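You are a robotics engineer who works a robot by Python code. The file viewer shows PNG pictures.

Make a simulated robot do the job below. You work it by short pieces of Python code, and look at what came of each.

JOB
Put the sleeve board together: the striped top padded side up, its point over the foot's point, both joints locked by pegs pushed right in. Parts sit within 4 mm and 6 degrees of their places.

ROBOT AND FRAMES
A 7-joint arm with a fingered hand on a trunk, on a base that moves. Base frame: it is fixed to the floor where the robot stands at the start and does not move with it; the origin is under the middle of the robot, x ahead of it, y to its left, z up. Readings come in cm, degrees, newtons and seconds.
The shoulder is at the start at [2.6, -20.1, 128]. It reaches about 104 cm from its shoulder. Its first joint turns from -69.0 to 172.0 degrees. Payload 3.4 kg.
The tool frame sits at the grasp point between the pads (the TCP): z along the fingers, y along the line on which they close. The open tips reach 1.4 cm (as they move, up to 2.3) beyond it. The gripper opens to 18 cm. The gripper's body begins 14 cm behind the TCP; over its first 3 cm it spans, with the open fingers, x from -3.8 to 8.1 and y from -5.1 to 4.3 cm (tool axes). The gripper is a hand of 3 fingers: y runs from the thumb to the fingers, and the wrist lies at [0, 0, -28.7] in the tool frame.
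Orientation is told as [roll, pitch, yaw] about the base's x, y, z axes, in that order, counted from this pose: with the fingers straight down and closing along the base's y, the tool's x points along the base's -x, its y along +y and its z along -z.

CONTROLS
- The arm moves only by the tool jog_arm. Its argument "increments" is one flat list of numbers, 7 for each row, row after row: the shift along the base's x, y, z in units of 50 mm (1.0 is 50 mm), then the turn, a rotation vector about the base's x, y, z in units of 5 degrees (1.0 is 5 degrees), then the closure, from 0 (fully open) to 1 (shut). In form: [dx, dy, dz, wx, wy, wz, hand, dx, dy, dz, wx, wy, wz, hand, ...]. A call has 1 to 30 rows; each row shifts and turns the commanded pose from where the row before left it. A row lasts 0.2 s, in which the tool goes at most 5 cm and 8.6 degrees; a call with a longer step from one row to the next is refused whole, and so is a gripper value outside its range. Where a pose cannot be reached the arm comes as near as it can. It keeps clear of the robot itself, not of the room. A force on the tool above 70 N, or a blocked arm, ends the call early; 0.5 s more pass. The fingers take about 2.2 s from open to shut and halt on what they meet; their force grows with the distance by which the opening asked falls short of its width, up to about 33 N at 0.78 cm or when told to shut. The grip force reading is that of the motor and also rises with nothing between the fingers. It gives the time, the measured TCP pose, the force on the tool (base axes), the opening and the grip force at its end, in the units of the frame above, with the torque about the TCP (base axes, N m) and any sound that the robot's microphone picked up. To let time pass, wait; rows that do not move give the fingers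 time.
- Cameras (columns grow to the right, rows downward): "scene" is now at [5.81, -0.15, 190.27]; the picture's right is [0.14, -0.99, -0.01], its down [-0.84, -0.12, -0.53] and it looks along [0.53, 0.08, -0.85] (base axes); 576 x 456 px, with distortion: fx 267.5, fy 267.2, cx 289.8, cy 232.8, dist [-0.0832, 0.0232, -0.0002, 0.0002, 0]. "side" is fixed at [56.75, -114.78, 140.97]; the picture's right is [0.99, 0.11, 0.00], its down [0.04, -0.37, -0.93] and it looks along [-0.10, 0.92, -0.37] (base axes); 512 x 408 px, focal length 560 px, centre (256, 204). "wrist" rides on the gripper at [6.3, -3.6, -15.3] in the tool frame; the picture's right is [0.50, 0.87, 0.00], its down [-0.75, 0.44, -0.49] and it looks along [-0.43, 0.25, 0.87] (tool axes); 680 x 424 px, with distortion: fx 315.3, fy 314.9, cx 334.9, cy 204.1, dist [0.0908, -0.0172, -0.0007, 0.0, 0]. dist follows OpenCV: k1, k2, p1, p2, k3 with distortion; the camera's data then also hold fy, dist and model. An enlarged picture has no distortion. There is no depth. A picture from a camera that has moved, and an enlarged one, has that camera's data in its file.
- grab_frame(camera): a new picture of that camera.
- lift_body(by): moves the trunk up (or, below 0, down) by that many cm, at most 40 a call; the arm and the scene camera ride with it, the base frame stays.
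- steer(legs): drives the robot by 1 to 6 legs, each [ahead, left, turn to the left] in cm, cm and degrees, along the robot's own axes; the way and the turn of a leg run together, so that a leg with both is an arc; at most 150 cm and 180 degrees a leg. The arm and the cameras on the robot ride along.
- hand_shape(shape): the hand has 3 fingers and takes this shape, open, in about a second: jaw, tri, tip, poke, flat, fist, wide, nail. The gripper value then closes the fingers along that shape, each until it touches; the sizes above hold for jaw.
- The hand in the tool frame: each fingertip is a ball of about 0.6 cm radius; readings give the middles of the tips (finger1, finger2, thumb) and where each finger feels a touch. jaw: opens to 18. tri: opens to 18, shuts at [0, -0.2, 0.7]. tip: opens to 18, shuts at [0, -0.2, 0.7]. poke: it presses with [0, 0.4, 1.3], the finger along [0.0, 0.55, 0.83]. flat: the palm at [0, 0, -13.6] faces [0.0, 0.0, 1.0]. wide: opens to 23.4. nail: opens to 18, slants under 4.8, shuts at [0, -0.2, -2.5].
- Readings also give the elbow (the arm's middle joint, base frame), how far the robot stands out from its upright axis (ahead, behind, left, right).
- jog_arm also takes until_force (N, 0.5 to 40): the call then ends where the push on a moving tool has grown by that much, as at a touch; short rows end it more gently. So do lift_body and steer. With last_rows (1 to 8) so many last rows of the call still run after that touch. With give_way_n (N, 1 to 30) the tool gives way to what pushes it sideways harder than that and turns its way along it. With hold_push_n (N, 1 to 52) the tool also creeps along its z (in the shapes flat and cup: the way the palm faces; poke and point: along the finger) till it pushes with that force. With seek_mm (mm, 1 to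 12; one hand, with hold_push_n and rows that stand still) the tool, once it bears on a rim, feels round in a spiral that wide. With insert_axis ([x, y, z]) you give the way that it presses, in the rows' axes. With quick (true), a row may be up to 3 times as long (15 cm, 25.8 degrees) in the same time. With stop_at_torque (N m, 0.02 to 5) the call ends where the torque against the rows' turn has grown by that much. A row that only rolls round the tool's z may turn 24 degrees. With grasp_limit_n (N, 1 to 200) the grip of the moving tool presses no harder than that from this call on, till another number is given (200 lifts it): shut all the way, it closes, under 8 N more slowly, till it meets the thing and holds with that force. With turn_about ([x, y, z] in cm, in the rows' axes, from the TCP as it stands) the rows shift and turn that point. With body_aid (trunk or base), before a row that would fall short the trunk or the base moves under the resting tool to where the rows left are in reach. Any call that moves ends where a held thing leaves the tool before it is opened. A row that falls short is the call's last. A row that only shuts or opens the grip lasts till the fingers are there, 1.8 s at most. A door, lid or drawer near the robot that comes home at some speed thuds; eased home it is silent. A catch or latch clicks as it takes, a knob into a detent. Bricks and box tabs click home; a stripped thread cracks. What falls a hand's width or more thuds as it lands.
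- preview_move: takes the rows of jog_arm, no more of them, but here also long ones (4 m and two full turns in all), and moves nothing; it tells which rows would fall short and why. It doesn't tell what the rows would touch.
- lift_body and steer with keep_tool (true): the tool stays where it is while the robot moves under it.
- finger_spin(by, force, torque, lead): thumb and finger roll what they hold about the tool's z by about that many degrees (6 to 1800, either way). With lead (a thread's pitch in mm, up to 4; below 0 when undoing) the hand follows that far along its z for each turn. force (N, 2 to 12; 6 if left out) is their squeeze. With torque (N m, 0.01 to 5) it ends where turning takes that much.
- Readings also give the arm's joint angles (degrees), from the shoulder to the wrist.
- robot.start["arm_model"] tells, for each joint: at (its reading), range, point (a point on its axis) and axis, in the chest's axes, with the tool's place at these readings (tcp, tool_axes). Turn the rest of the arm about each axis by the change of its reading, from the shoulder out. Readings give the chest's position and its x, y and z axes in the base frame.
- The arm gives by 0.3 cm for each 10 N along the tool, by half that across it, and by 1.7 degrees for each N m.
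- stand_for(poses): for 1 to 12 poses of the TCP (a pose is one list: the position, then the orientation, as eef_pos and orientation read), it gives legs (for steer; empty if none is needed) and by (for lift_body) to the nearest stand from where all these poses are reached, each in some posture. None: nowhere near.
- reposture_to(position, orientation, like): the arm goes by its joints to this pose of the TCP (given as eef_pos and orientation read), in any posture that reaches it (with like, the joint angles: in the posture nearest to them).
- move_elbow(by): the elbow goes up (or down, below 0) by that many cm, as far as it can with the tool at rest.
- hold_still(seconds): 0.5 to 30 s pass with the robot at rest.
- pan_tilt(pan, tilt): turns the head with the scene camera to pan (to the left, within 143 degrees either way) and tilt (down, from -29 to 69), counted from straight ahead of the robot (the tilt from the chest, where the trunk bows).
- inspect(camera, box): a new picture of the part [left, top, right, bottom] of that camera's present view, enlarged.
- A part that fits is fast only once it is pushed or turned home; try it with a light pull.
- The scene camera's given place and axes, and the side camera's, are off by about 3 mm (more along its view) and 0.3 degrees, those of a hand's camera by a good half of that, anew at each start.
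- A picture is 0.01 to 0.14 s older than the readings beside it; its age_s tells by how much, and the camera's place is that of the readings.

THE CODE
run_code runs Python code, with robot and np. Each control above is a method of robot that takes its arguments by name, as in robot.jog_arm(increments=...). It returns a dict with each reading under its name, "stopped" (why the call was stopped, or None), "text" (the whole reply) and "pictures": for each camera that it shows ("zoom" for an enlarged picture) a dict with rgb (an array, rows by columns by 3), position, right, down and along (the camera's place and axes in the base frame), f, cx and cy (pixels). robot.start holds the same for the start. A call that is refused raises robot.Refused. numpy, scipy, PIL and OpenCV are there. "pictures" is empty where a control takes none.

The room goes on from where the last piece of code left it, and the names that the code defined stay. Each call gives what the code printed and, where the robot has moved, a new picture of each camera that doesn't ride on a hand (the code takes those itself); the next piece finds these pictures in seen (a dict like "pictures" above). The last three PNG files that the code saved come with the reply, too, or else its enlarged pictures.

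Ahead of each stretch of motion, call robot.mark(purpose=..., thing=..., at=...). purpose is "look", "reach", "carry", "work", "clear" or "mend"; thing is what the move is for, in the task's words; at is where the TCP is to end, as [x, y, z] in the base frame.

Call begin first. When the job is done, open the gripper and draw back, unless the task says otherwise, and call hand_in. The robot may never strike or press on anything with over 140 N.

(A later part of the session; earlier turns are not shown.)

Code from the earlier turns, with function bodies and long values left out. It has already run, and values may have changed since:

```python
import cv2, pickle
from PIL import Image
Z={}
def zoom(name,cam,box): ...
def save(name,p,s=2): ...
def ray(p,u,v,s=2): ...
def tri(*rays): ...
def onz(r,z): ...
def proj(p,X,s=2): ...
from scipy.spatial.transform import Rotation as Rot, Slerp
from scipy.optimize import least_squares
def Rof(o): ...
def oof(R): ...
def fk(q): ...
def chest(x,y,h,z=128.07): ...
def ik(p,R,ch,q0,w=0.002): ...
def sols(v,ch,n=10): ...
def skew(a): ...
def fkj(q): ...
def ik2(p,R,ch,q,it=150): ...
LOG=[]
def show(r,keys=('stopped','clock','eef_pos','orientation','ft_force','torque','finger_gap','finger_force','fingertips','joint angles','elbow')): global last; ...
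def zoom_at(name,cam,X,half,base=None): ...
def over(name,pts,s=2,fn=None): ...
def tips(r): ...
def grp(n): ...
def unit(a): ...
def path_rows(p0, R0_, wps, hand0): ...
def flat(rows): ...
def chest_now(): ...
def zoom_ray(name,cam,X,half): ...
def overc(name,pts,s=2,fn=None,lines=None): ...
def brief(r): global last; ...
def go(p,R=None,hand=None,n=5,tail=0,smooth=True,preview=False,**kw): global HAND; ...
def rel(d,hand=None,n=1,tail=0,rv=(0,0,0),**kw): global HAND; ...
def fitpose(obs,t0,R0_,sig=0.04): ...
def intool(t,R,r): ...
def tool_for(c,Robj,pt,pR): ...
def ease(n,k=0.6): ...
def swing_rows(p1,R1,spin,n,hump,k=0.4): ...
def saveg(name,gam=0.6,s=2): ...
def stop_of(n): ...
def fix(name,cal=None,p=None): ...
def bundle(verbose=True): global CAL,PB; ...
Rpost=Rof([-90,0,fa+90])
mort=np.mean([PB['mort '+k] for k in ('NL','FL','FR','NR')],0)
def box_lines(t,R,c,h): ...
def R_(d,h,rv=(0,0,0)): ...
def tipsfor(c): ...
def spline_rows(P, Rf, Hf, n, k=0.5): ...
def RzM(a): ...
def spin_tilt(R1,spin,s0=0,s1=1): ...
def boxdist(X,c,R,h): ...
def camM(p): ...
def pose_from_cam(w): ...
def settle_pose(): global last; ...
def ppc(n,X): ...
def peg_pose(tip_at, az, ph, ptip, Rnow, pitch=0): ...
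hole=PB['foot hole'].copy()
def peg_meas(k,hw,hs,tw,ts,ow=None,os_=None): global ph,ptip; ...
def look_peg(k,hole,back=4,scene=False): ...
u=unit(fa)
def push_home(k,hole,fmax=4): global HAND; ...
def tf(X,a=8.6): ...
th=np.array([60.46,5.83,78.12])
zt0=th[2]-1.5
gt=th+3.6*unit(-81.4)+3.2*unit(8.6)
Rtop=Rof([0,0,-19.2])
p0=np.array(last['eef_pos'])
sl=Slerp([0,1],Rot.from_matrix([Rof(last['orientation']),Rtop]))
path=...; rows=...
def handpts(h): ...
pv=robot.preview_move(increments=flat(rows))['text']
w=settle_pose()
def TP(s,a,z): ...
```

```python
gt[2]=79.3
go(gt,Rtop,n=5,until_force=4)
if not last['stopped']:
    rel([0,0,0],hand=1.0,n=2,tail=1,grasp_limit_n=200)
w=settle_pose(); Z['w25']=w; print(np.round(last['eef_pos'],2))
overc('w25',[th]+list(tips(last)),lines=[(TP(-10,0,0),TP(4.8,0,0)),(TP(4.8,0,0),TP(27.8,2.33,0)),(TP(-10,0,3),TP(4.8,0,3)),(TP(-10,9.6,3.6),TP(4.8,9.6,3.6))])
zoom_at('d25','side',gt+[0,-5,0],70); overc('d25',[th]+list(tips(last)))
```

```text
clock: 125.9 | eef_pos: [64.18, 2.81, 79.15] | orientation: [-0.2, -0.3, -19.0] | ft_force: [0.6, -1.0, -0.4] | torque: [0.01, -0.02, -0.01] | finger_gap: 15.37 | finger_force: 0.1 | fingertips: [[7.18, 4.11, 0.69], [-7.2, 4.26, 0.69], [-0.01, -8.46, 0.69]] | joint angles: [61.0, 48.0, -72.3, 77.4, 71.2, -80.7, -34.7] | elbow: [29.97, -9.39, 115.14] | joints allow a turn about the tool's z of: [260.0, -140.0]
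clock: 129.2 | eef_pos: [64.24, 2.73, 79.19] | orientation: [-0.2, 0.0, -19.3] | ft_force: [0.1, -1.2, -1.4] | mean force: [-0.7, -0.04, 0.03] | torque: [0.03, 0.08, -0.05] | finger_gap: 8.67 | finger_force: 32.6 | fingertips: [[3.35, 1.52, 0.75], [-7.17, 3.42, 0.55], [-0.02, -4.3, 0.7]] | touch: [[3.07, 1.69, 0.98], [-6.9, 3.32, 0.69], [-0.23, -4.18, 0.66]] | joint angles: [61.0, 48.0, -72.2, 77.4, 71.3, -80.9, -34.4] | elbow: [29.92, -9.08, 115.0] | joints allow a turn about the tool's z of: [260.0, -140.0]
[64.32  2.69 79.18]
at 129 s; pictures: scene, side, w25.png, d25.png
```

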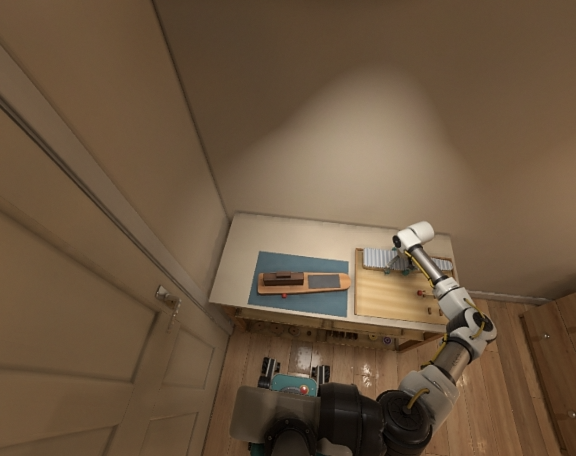

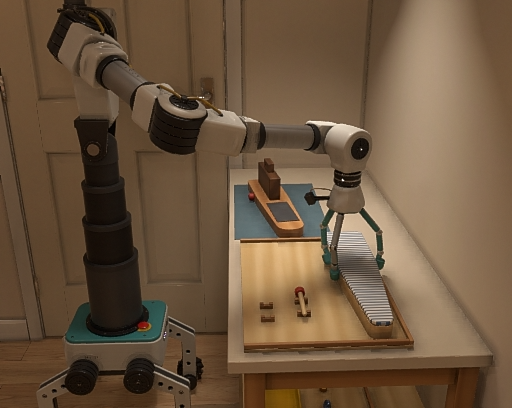

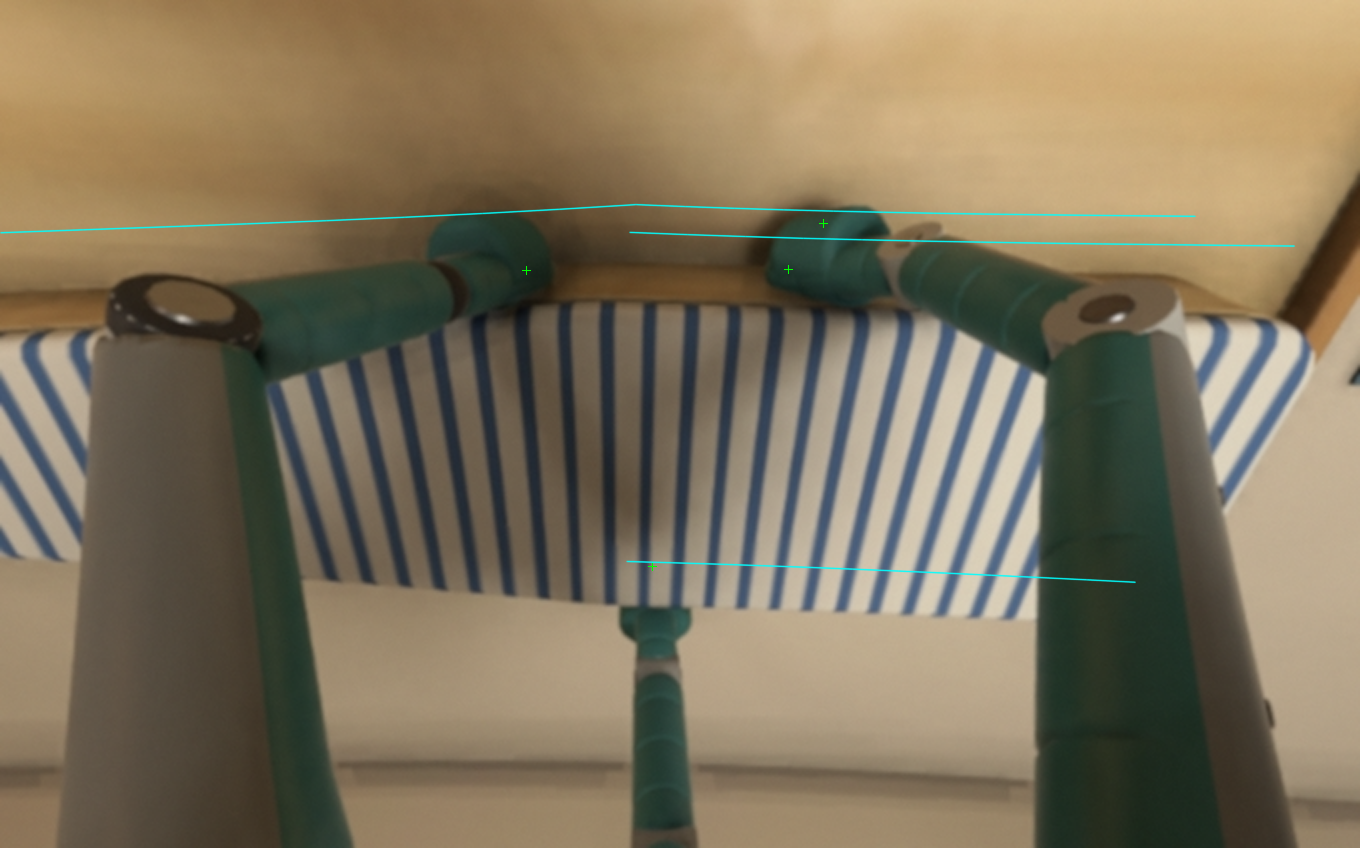

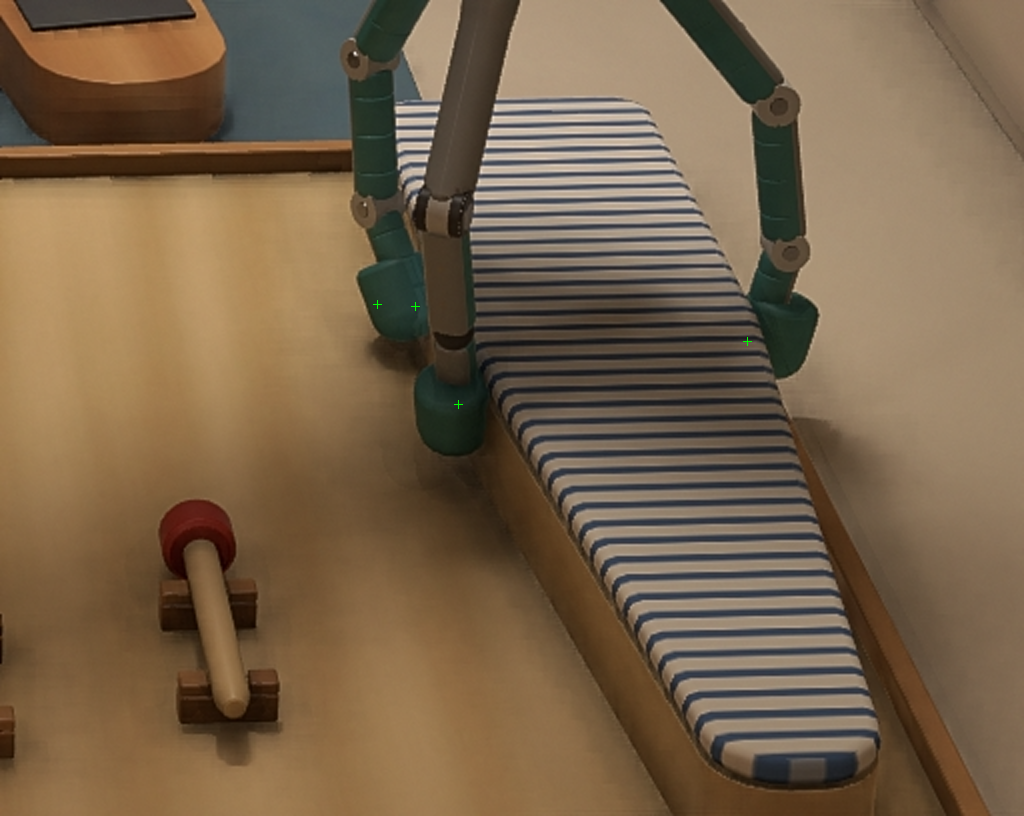

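```python
robot.mark(purpose='carry',thing='striped top',at=[43,45.5,88.2])
rel([-0.2,0,3.0],n=5,tail=2)
w=settle_pose(); Z['w26']=w; print(np.round(last['eef_pos'],2)); S26=dict(last)
saveg('w26',0.8)
zoom_at('d26','side',gt+[2,-8,1],85); save('d26',Z['d26'])
zoom_at('s26','scene',[66,-3,81],52); save('s26',Z['s26'])
```

```text
clock: 132.1 | eef_pos: [64.04, 2.71, 82.24] | orientation: [0.0, -0.1, -19.3] | ft_force: [0.0, -0.5, -5.6] | mean force: [-0.1, -0.05, -5.09] | torque: [0.15, 0.15, 0.03] | finger_gap: 8.61 | finger_force: 32.8 | fingertips: [[3.35, 1.54, 0.63], [-6.96, 3.71, 0.57], [-0.04, -4.19, 0.71]] | touch: [[3.37, 1.78, 1.11], [-6.76, 3.52, 0.6], [-0.23, -4.13, 0.69]] | joint angles: [62.5, 49.9, -70.9, 81.2, 72.2, -83.9, -33.2] | elbow: [29.26, -10.3, 116.08] | joints allow a turn about the tool's z of: [210.0, -140.0]
[64.16  2.63 82.42]
at 132 s; pictures: scene, side, w26.png, d26.png, s26.png
```

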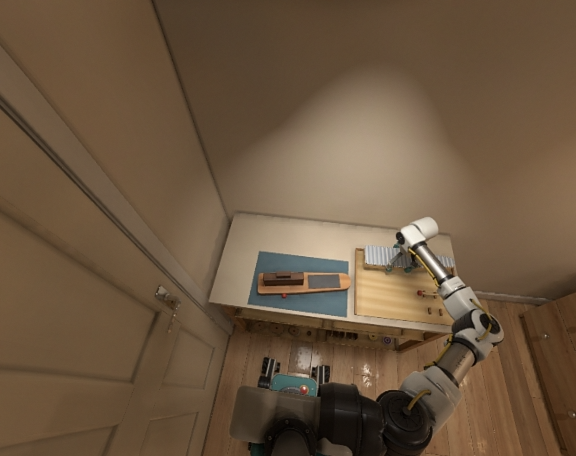

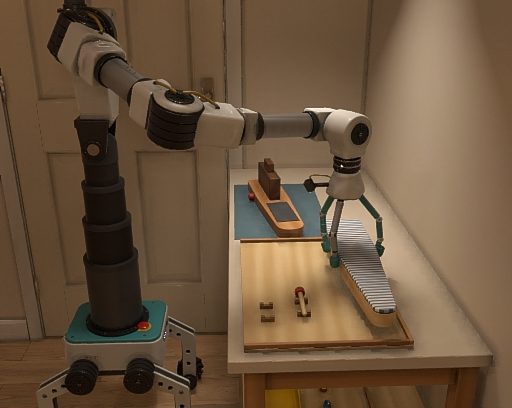

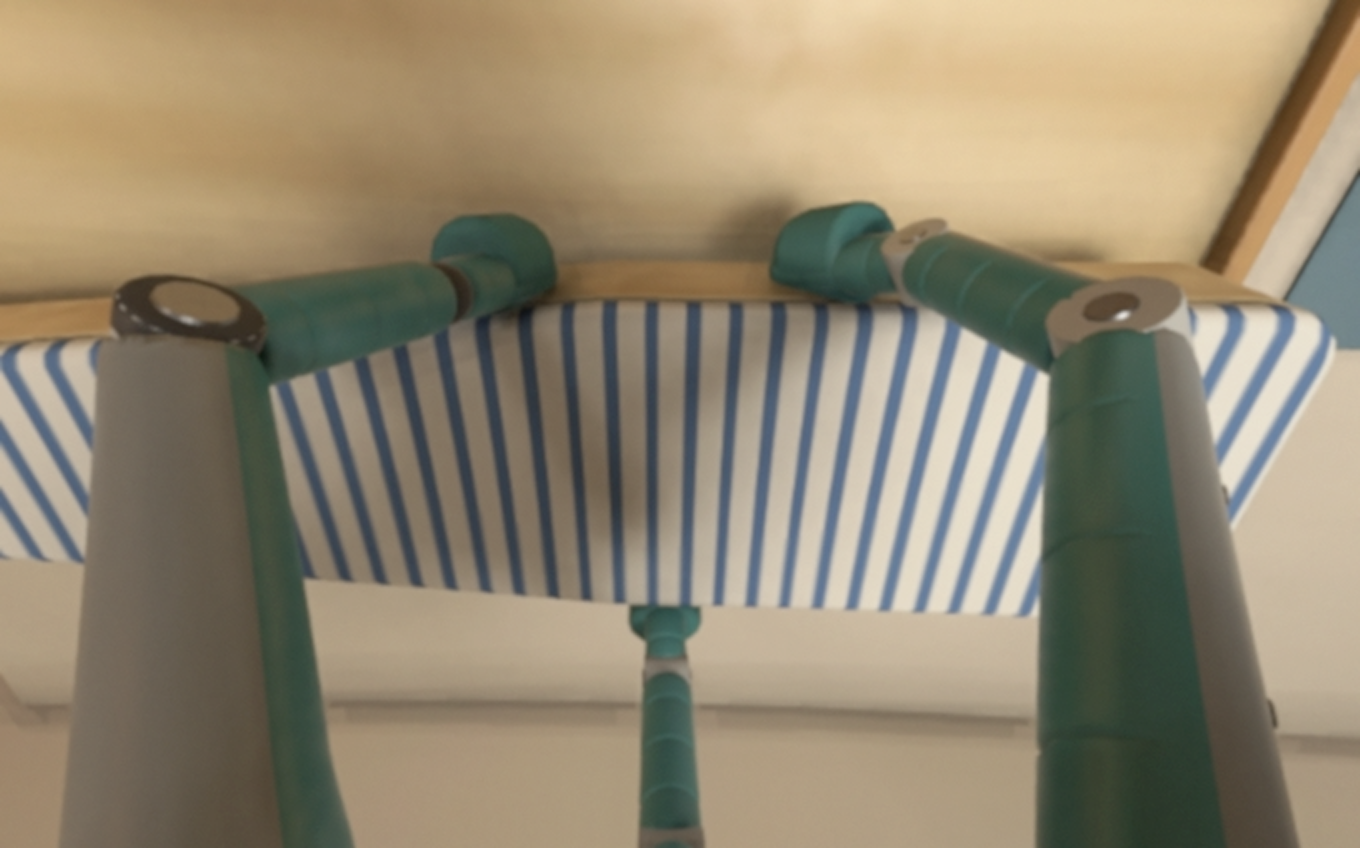

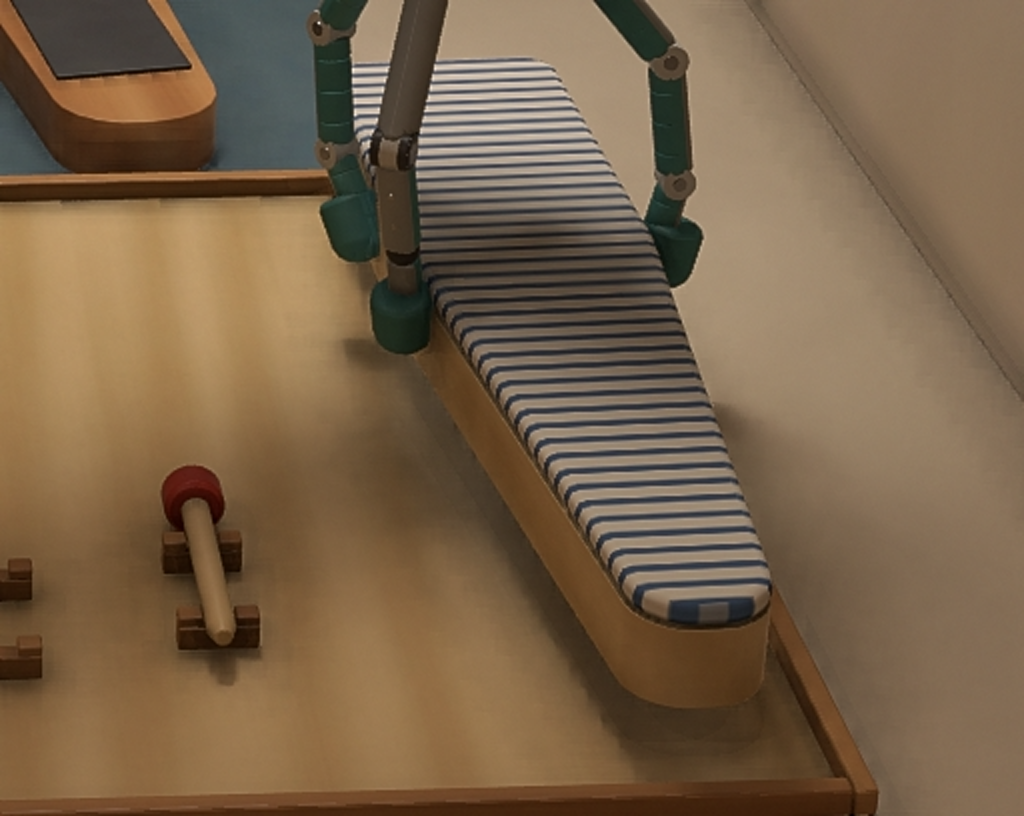

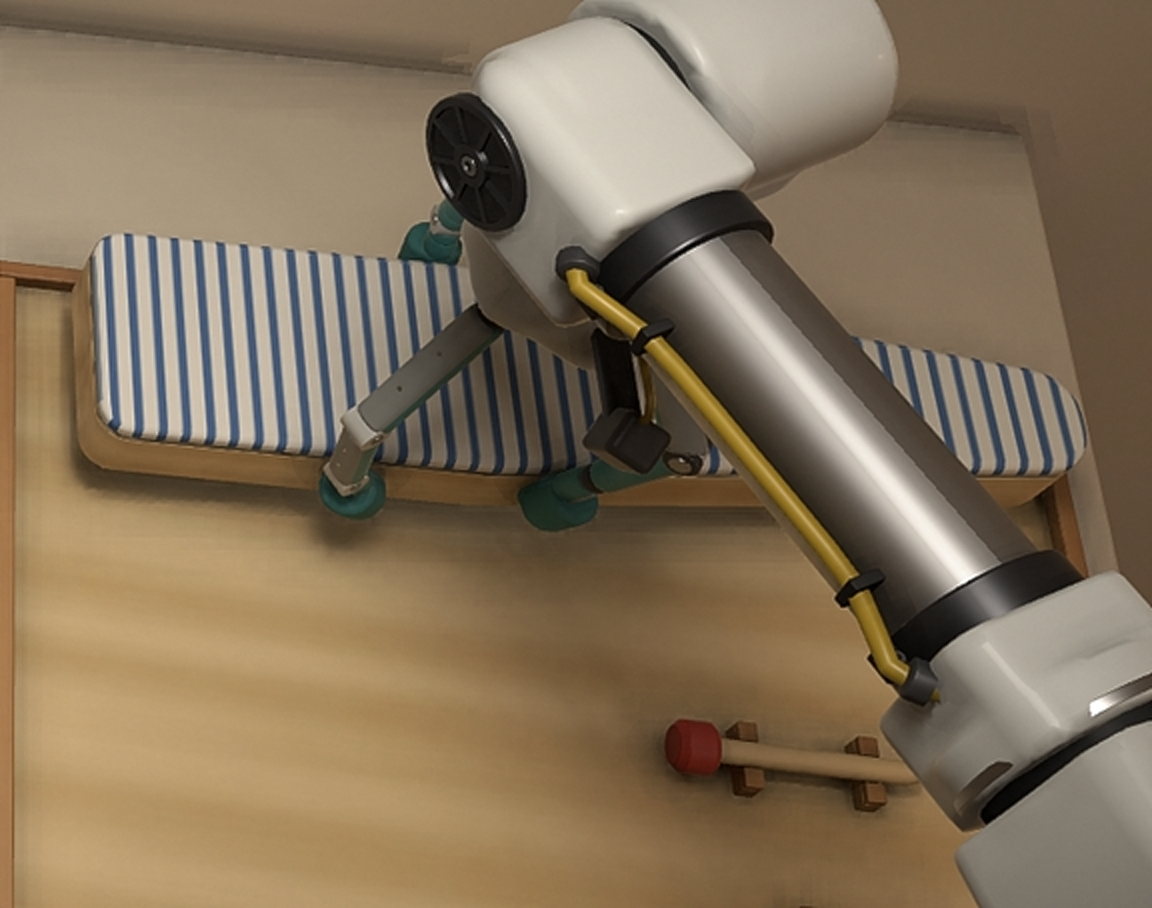

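```python
from scipy.ndimage import map_coordinates, gaussian_filter, gaussian_filter1d
from scipy.signal import find_peaks
def samp(p,X,ch=None):
    uv=proj(p,X,1)-0.5; im=p['rgb'].astype(float)
    out=np.stack([map_coordinates(im[...,c],[uv[:,1],uv[:,0]],order=1,mode='constant',cval=np.nan) for c in range(3)],-1)
    return out
Rrest=np.array([unit(-81.4),unit(8.6),[0,0,1]]).T; trest=th+4.84*unit(8.6)-[0,0,1.5]
def stripes(n,z,a=0,t=None,R=None,rng_=(-11,28)):
    t=trest if t is None else t; R=Rrest if R is None else R
    s=np.arange(rng_[0],rng_[1],0.01); X=t+np.stack([s,0*s+a,0*s+z],-1)@R.T
    c=samp(fix(n),X); b=np.nan_to_num((c[:,2]-c[:,0])/(c.sum(1)+1),nan=-1); b=gaussian_filter1d(b,10)
    pk,_=find_peaks(b,prominence=0.05,distance=50,height=-0.02); return s[pk]
for n in ('s23_top2','s23_top','s_top','d23_top','d_top','w24','w2'):
    print(n,stripes(n,3.65))
```

```text
s23_top2 [-9.88 -8.88 -7.9  -6.9  -5.92 -4.91 -3.94 -2.93 -1.96 -0.95  0.04  1.03  2.02  3.01  4.    4.99  5.98  6.97  7.98  8.75]
s23_top [-9.89 -8.88 -7.9  -6.9  -5.92 -4.92 -3.94 -2.93 -1.96 -0.95  0.03  1.02  2.02  3.    3.99  4.99  5.97  6.96  7.97  8.94  9.95 10.92 11.93 12.9
 13.91 14.88 15.89 16.86 17.87 18.85 19.85 20.82 21.83 22.8  23.81 24.8  25.79 26.77 27.77]
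s_top [-9.99 -8.98 -8.   -7.   -6.03 -5.02 -4.05 -3.04 -2.07 -1.07 -0.08  0.91  1.9   2.88  3.87  4.87  5.85  6.84  7.85  8.82  9.82 10.8  11.81 12.78
 13.79 14.76 15.76 16.74 17.74 18.72 19.72 20.69 21.7  22.67 23.67 24.66 25.65 26.63 27.62]
d23_top [-10.44  -9.44  -8.47  -7.45  -6.5   -5.49  -4.53  -3.52  -2.55  -1.54  -0.56   0.42   1.41   2.4    3.38   4.37   5.35   6.34   7.34   8.31   9.31
  10.28  11.29  12.26  13.26  14.23  15.23  16.2   17.2 ]
d_top [-10.43  -9.42  -8.48  -7.45  -6.48  -5.47  -4.52  -3.52  -2.54  -1.54  -0.56   0.42   1.4    2.4    3.4    4.38   5.35   6.36   7.33   8.31   9.32
  10.29  11.3   12.26  13.28  14.23  15.24  16.22  17.22  18.19  19.2   20.17  21.17  22.12  23.15  24.12  25.11  26.11  27.1 ]
w24 [-10.49  -9.47  -8.48  -7.45  -6.47  -5.44  -4.45  -3.43  -2.44  -1.41  -0.41   0.6    1.6    2.62   3.62   4.63   5.64   6.65   7.67   8.66   9.69
  10.68  11.71  12.71  13.74  14.73  15.76  16.76  18.2 ]
w2 [-9.99 -8.98 -8.   -6.99 -6.01 -4.99 -4.01 -2.99 -2.01 -0.99 -0.    1.    1.99  2.99  3.99  4.98  5.98  6.98  8.    8.97  9.98 24.9 ]
at 132 s; pictures: none, as the robot has not moved
```

```python
def rect(n,z,t=None,R=None,sr=(-14,32),ar=(-7,7),k=28):
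    t=trest if t is None else t; R=Rrest if R is None else R
    S,A=np.meshgrid(np.arange(sr[0],sr[1],1/k),np.arange(ar[1],ar[0],-1/k))
    X=t+np.stack([S.ravel(),A.ravel(),0*S.ravel()+z],-1)@R.T
    im=np.nan_to_num(samp(fix(n),X)).reshape(S.shape+(3,)).astype(np.uint8).copy()
    for s in (-11.5,0,4.8,29.7): cv2.line(im,(int((s-sr[0])*k),0),(int((s-sr[0])*k),im.shape[0]),(255,0,0),1)
    for a in (-4.84,4.84): cv2.line(im,(0,int((ar[1]-a)*k)),(im.shape[1],int((ar[1]-a)*k)),(255,0,0),1)
    return im
Image.fromarray(np.vstack([rect(n,3.95) for n in ('s23_top','w24','w2','d_top')])).save('rect.png')
for n in ('s23_top2','s_top','d23_top','d_top','w24','w2','w3','w4'):
    print(n,stripes(n,3.95)[:18])
print(Z['w24']['age_s'],Z['w24']['position'],LOG[-4]['eef_pos'])
```

```text
s23_top2 [-9.96 -8.95 -7.98 -6.98 -6.01 -5.   -4.03 -3.02 -2.05 -1.05 -0.06  0.93  1.91  2.9   3.89  4.88  5.86  6.85]
s_top [-9.96 -8.95 -7.99 -6.98 -6.01 -5.01 -4.04 -3.04 -2.07 -1.07 -0.09  0.9   1.89  2.87  3.86  4.84  5.83  6.81]
d23_top [-10.75  -9.8   -8.8   -7.83  -6.83  -5.88  -4.88  -3.92  -2.91  -1.95  -0.95   0.03   1.01   1.99   2.97   3.95   4.93   5.91]
d_top [-9.8  -8.79 -7.84 -6.83 -5.86 -4.86 -3.91 -2.9  -1.94 -0.94  0.03  1.01  1.97  2.98  3.97  4.95  5.91  6.91]
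w24 [-10.26  -9.25  -8.28  -7.27  -6.3   -5.29  -4.32  -3.31  -2.33  -1.33  -0.34   0.66   1.64   2.64   3.63   4.62   5.61   6.61]
w2 [-9.96 -8.96 -7.99 -6.99 -6.02 -5.01 -4.04 -3.03 -2.06 -1.06 -0.08  0.91  1.9   2.89  3.88  4.86  5.85  6.84]
w3 [-8.43 -3.   -2.04 -1.04 -0.06  0.93  1.93  2.91  3.9   4.88  5.86  6.85  7.85  8.82  9.82 10.79 11.79 12.77]
w4 [-1.59  4.85  5.83  6.82  7.82  8.79  9.79 10.75 11.76 12.72 13.73 14.69 15.69 16.66 17.65]
0.04 [57.11  1.33 99.2 ] [64.12, 2.84, 83.91]
at 132 s; pictures: rect.png
```

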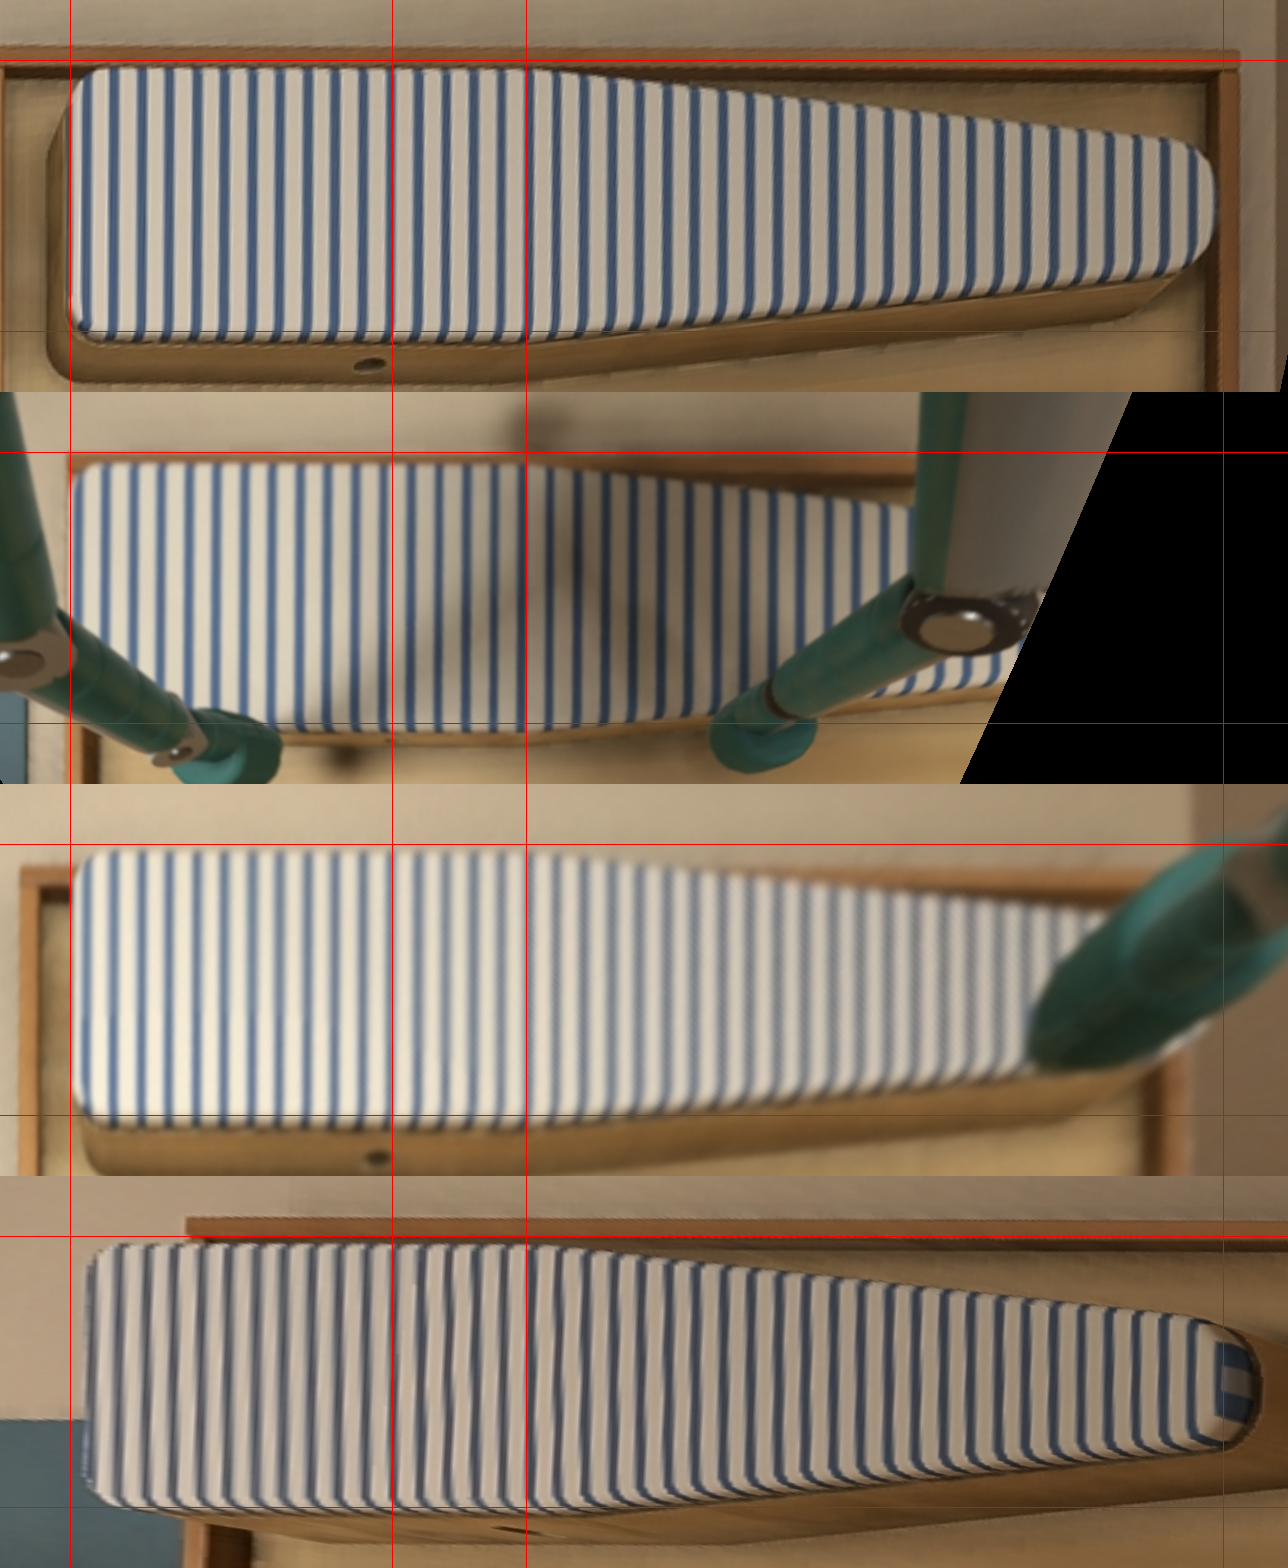

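```python
HW=4.82
def seg(name):
    side={'n':-1,'f':1}.get(name[0]); z={'b':0,'t':3.0,'p':3.6}[name[1]]; ins=0.08 if name[1]=='p' else 0
    if name[0]=='h': return np.array([[-11.5+ins,-3,z],[-11.5+ins,3,z]])
    if name[2]=='1': return np.array([[-10,side*(HW-ins),z],[4.8,side*(HW-ins),z]])
    return np.array([[4.8,side*(HW-ins),z],[27.8,side*(2.52-ins),z]])
def fit_top(picks,sviews,t,R,pts=(),verbose=True):
    V={n:fix(n) for n in set([p[0] for p in picks]+[s[0] for s in sviews]+[p[1] for p in pts])}
    rays=[(ray(V[n],a,b),seg(e)) for n,e,a,b in picks]
    for it in range(3):
        sr=[]
        if it>0:
            for n,a,rg in sviews:
                for s in stripes(n,3.92,a,t,R,rg):
                    k=np.round((s+0.06)/0.989); s0=-0.06+0.989*k
                    X=t+R@[s,a,3.92]; o=V[n]['position']; sr.append(((o,(X-o)/np.linalg.norm(X-o)),np.array([[s0,-1,3.92],[s0,1,3.92]]),n))
        def f(x):
            Rx=Rot.from_rotvec(x[3:]).as_matrix()@R; tx=t+x[:3]; res=[]
            for (o,d),S in rays+[q[:2] for q in sr]:
                A=tx+Rx@S[0]; e=Rx@(S[1]-S[0]); nrm=np.cross(d,e); res.append((A-o)@nrm/np.linalg.norm(nrm))
            res=np.array(res); res[len(rays):]*=0.45
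            for m,n,a,b in pts:
                X=tx+Rx@np.array(m); p=V[n]; res=np.r_[res,(proj(p,X)[0]-[a,b])/2/p['f']*((X-p['position'])@p['along'])]
            return np.r_[res,x[:3]*0.01]/0.04
        s=least_squares(f,np.zeros(6),loss='soft_l1'); t=t+s.x[:3]; R=Rot.from_rotvec(s.x[3:]).as_matrix()@R
    if verbose:
        print('edge res mm',np.round(s.fun[:len(rays)]*0.4,1))
        for n in {q[2] for q in sr}:
            rr=np.array([s.fun[len(rays)+i] for i,q in enumerate(sr) if q[2]==n])*0.4/0.45; print(n,len(rr),'stripe mean %.2f sd %.2f mm'%(rr.mean(),rr.std()))
        print('t',t,'az %.2f pitch %.2f roll %.2f'%(np.degrees(np.arctan2(R[1,1],R[0,1])),np.degrees(np.arcsin(R[2,0])),np.degrees(np.arcsin(R[2,1]))))
    return t,R
picks=[('w26','nb1',640,260),('w26','nb1',740,262),('w26','nb1',1150,262),('w26','nb2',100,296),('w26','nb2',10,301),('w26','nt1',680,300),('w26','nt1',1220,303),('w26','nt2',20,337),('w26','fp1',720,605),('w26','fp1',1030,616),('w26','fp2',310,578),('w26','fp2',20,558),
('d26','nb2',440,394),('d26','nb2',615,675),('d26','fp1',560,82),('d26','fp1',640,212),('d26','fp2',765,565),('d26','nt2',625,592),
('s26','nb1',120,470),('s26','nb1',310,485),('s26','nb2',620,506),('s26','nb2',1010,506),('s26','hb',76,360),('s26','fp1',140,235),('s26','fp1',390,259),('s26','fp2',1020,368),('s26','nt1',130,440)]
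t,R=fit_top(picks,[('s26',0,(-10.5,-1)),('s26',0,(23,28)),('d26',0,(-9,27))],trest+[1.3,-0.2,3],Rrest)
tt,tR=intool(t,R,S26); print(tt)
def top_lines(t,R): return [tuple(t+seg(e)@R.T) for e in ('nb1','nb2','nt1','nt2','fp1','fp2','hb')]
overc('s26',[t+R@[0,-HW,1.5]],lines=top_lines(t,R)); overc('w26',[t+R@[0,-HW,1.5]],lines=top_lines(t,R))
```

```text
edge res mm [ 0.2  0.5  0.9 -0.2 -0.4  0.9  1.4  0.   0.7  0.3  1.   1.1 -0.6  0.  -1.9 -0.1 -2.8  1.5 -0.9  0.8 -0.9  0.6 -0.5 -0.9 -0.8 -1.2 -1.2]
d26 25 stripe mean -0.12 sd 0.85 mm
s26 14 stripe mean 0.24 sd 0.50 mm
t [66.36  6.52 80.2 ] az 10.59 pitch -1.90 roll 0.03
[-0.79  4.39  2.23]
at 132 s; pictures: s26.png, w26.png
```

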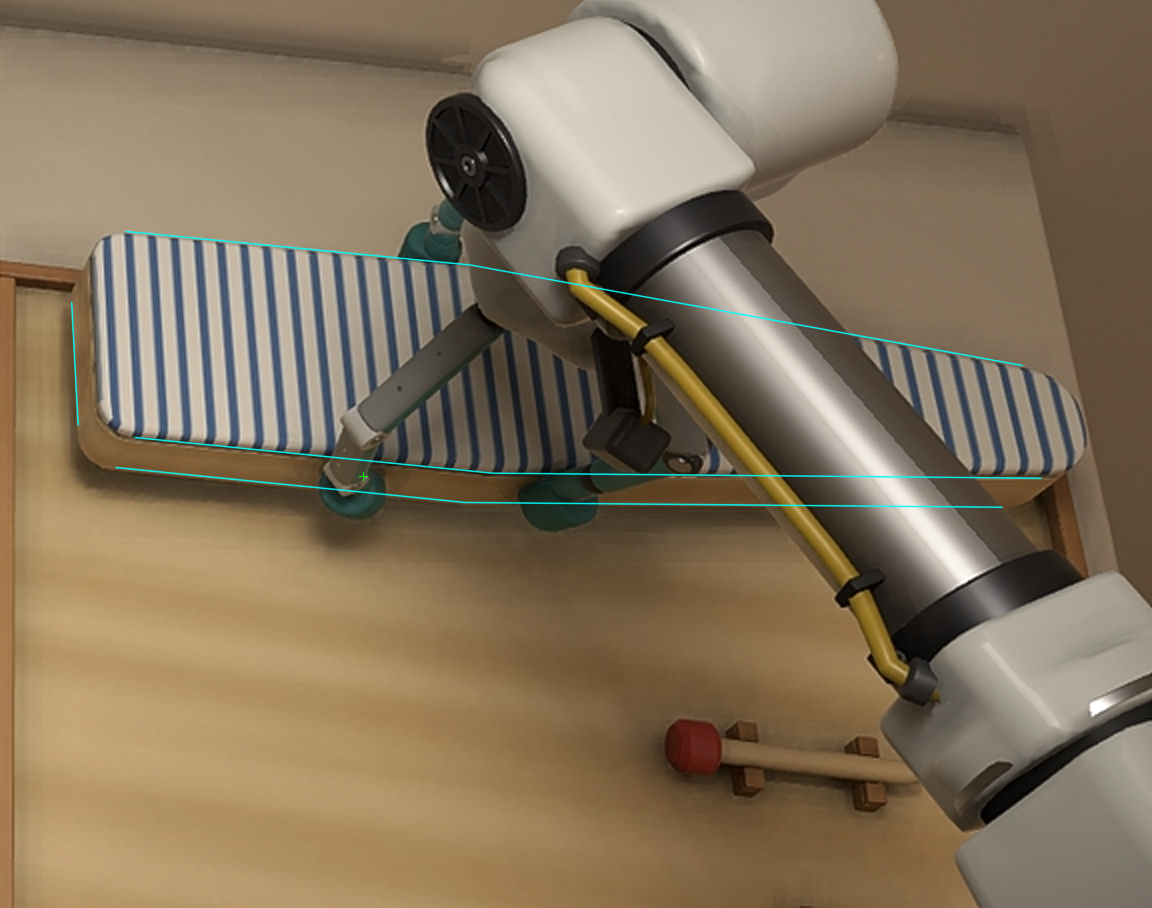

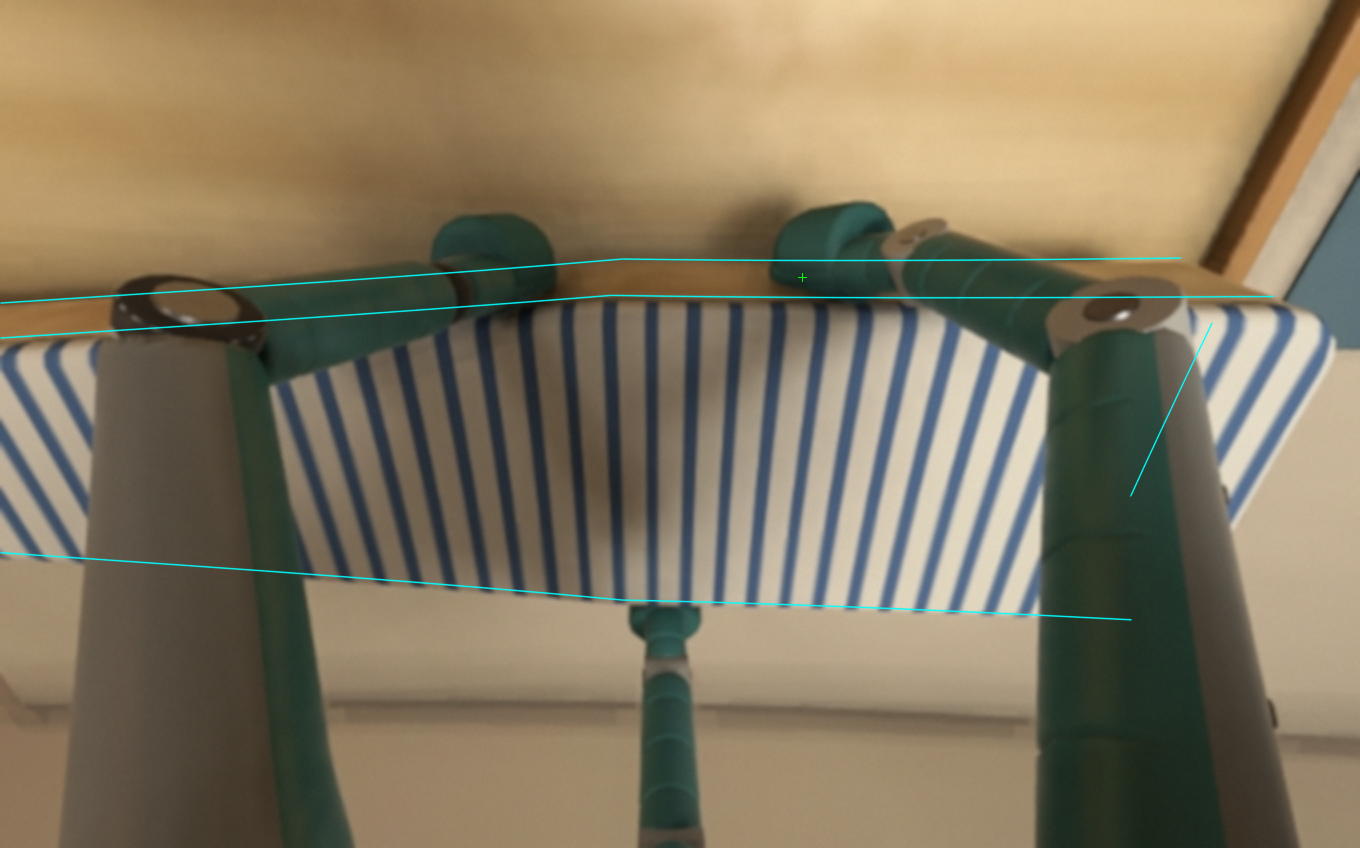

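```python
t,R=fit_top(picks,[('s26',0,(-10.5,-1)),('s26',0,(23,28))],trest+[1.3,-0.2,3],Rrest)
t,R=fit_top(picks,[('s26',0,(-10.5,-1)),('s26',0,(23,28)),('d26',0,(-9,27))],t,R)
tt,tR=intool(t,R,S26); print(tt)
# the post as it stands now, from the fixed cameras
obs=[((0,-5,-.9),'d24',541,132),((2.92,-6.28,.9),'d24',666,118),((2.92,-6.28,-.9),'d24',572,123),((-2.92,-6.28,-.9),'d24',510,39),((8.43,-3.39,1.58),'d24',763,339),((8.43,-3.39,-1.58),'d24',597,349),((-8.43,-3.39,-1.58),'d24',425,93),((8.43,3.39,1.58),'d24',757,661),((8.43,3.39,-1.58),'d24',593,673),
((0,-5,-.9),'s24',475,376),((-2.92,-6.28,.9),'s24',358,294),((2.92,-6.28,.9),'s24',586,287),((-2.92,-6.28,-.9),'s24',359,360),((2.92,-6.28,-.9),'s24',589,352),((-8.43,-3.39,1.58),'s24',158,320),((8.43,-3.39,1.58),'s24',794,303),((-8.43,-3.39,-1.58),'s24',155,434),((8.43,-3.39,-1.58),'s24',800,415),((8.43,3.39,-1.58),'s24',790,511),((-8.43,3.39,-1.58),'s24',176,526)]
tp0,Rp0=fitpose(obs,mort+[0,0,3.4],Rpost); print(tp0,oof(Rp0),mort)
seat=tp0+[0,0,3.4]; pa2=oof(Rp0)[2]-90; Rseat=np.array([unit(pa2-90),unit(pa2),[0,0,1]]).T
ptop,Rtool=tool_for(seat,Rseat,tt,tR); print(seat,pa2,ptop,oof(Rtool))
```

```text
edge res mm [ 0.2  0.4  0.7  0.  -0.1  0.8  1.2  0.2  0.6  0.5  0.5  0.3 -0.8 -0.2 -1.9 -0.2 -2.6  1.1 -0.9  0.8 -1.   0.6 -0.9 -0.9 -0.9 -1.5 -1.3]
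s26 14 stripe mean 0.15 sd 0.18 mm
t [66.37  6.53 80.2 ] az 10.36 pitch -1.42 roll 0.05
edge res mm [ 0.2  0.5  0.9 -0.2 -0.4  0.9  1.4  0.   0.7  0.3  1.   1.1 -0.6  0.  -1.9 -0.1 -2.8  1.5 -0.9  0.8 -0.9  0.6 -0.5 -0.9 -0.8 -1.2 -1.2]
d26 25 stripe mean -0.12 sd 0.85 mm
s26 14 stripe mean 0.24 sd 0.50 mm
t [66.36  6.52 80.2 ] az 10.59 pitch -1.90 roll 0.03
[-0.79  4.39  2.23]
res(mm) [ 0.6  1.3 -0.5 -0.3  0.9 -0.2  0.7 -0.5 -0.6  0.1  1.3  0.2  0.2 -0.2 -0.7 -0.2  1.3 -0.3  0.  -0.   0.8  0.4 -0.4  0.6  0.5 -0.1 -0.6  0.3  0.7
  0.5 -1.1  0.5  0.7 -0.3 -1.   0.1 -0.8 -0.3  1.   0.3]
[43.32 49.39 82.35] [-89.69  -0.08 107.77] [43.34 49.33 78.77]
[43.32 49.39 85.75] 17.774007357950907 [41.61 45.33 88.08] [ -1.49  -0.94 -12.14]
at 132 s; pictures: none, as the robot has not moved
```

```python
p0=np.array(last['eef_pos']); sl=Slerp([0,1],Rot.from_matrix([Rof(last['orientation']),Rtool])); p1=ptop+[0,0,4.5]
rows,path=spline_rows([p0+[-2,2,13],[48,28,97],p1+[0,0,3],p1],lambda s:sl(s).as_matrix(),lambda s:1.0,26,k=0.8)
G=np.array([[s,a,0] for s in np.arange(-11.5,30,2) for a in (-4.8,0,4.8)])
cl=[]
for p,Rr,h in path:
    T=p+(tt+G@tR.T)@Rr.T; cl.append(min(boxdist(T,tp0,Rp0,np.array([8.45,3.4,1.6])).min(),boxdist(T,tp0+[0,0,3.4],Rp0,np.array([2.9,2.9,.9])).min()))
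print(np.round(cl,1))
pv=robot.preview_move(increments=flat(rows))['text']; print(pv)
def look_top(k):
    global SK
    w=settle_pose(); Z['w%d'%k]=w; SK=dict(last); print(np.round(last['eef_pos'],2),np.round(last['orientation'],1))
    Rt=Rof(last['orientation']); t=np.array(last['eef_pos'])+Rt@tt; R=Rt@tR
    zoom_at('d%d'%k,'side',t+R@[10,0,-3],58); zoom_at('s%d'%k,'scene',t+R@[8,-2,0],62)
    for c in 'dsw': save(c+str(k),Z[c+str(k)])
    return t,R
if pv.startswith('every') and min(cl)>1.4:
    robot.mark(purpose='carry',thing='striped top',at=list(ptop))
    brief(robot.jog_arm(increments=flat(rows+[R_([0,0,0],1.0)]*2)))
    t,R=look_top(27)
```

```text
max step 3.8 0.4
[27.5 27.2 26.7 25.9 24.7 23.  21.  18.7 16.1 13.3 10.6  8.4  7.3  5.5  4.7  4.5  4.2  3.9  3.6  3.2  2.9  2.5  2.2  1.9  1.7  1.6]
every row is in reach
fingertips at the last pose, as now bent (base frame): [[38.4, 47.6, 91.5], [49.0, 47.6, 91.8], [40.5, 41.3, 91.8]]
clock: 138.4 | eef_pos: [41.42, 45.49, 92.38] | orientation: [-1.7, -1.3, -12.1] | ft_force: [0.5, -0.2, -5.4] | mean force: [-0.01, 0.12, -4.81] | torque: [0.12, 0.21, 0.02] | finger_gap: 8.6 | finger_force: 33.1 | fingertips: [[3.58, 1.54, 0.7], [-6.86, 3.75, 0.6], [-0.04, -4.19, 0.71]] | touch: [[3.32, 1.65, 1.16], [-6.69, 3.64, 0.57], [-0.28, -3.93, 0.71]] | joint angles: [74.6, 17.7, -84.2, 113.4, 75.2, -99.0, 24.5] | elbow: [38.56, 10.01, 117.94] | joints allow a turn about the tool's z of: [150.0, -190.0]
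[41.5  45.38 92.42] [ -1.7  -1.2 -12.2]
at 138 s; pictures: scene, side, d27.png, s27.png, w27.png
```

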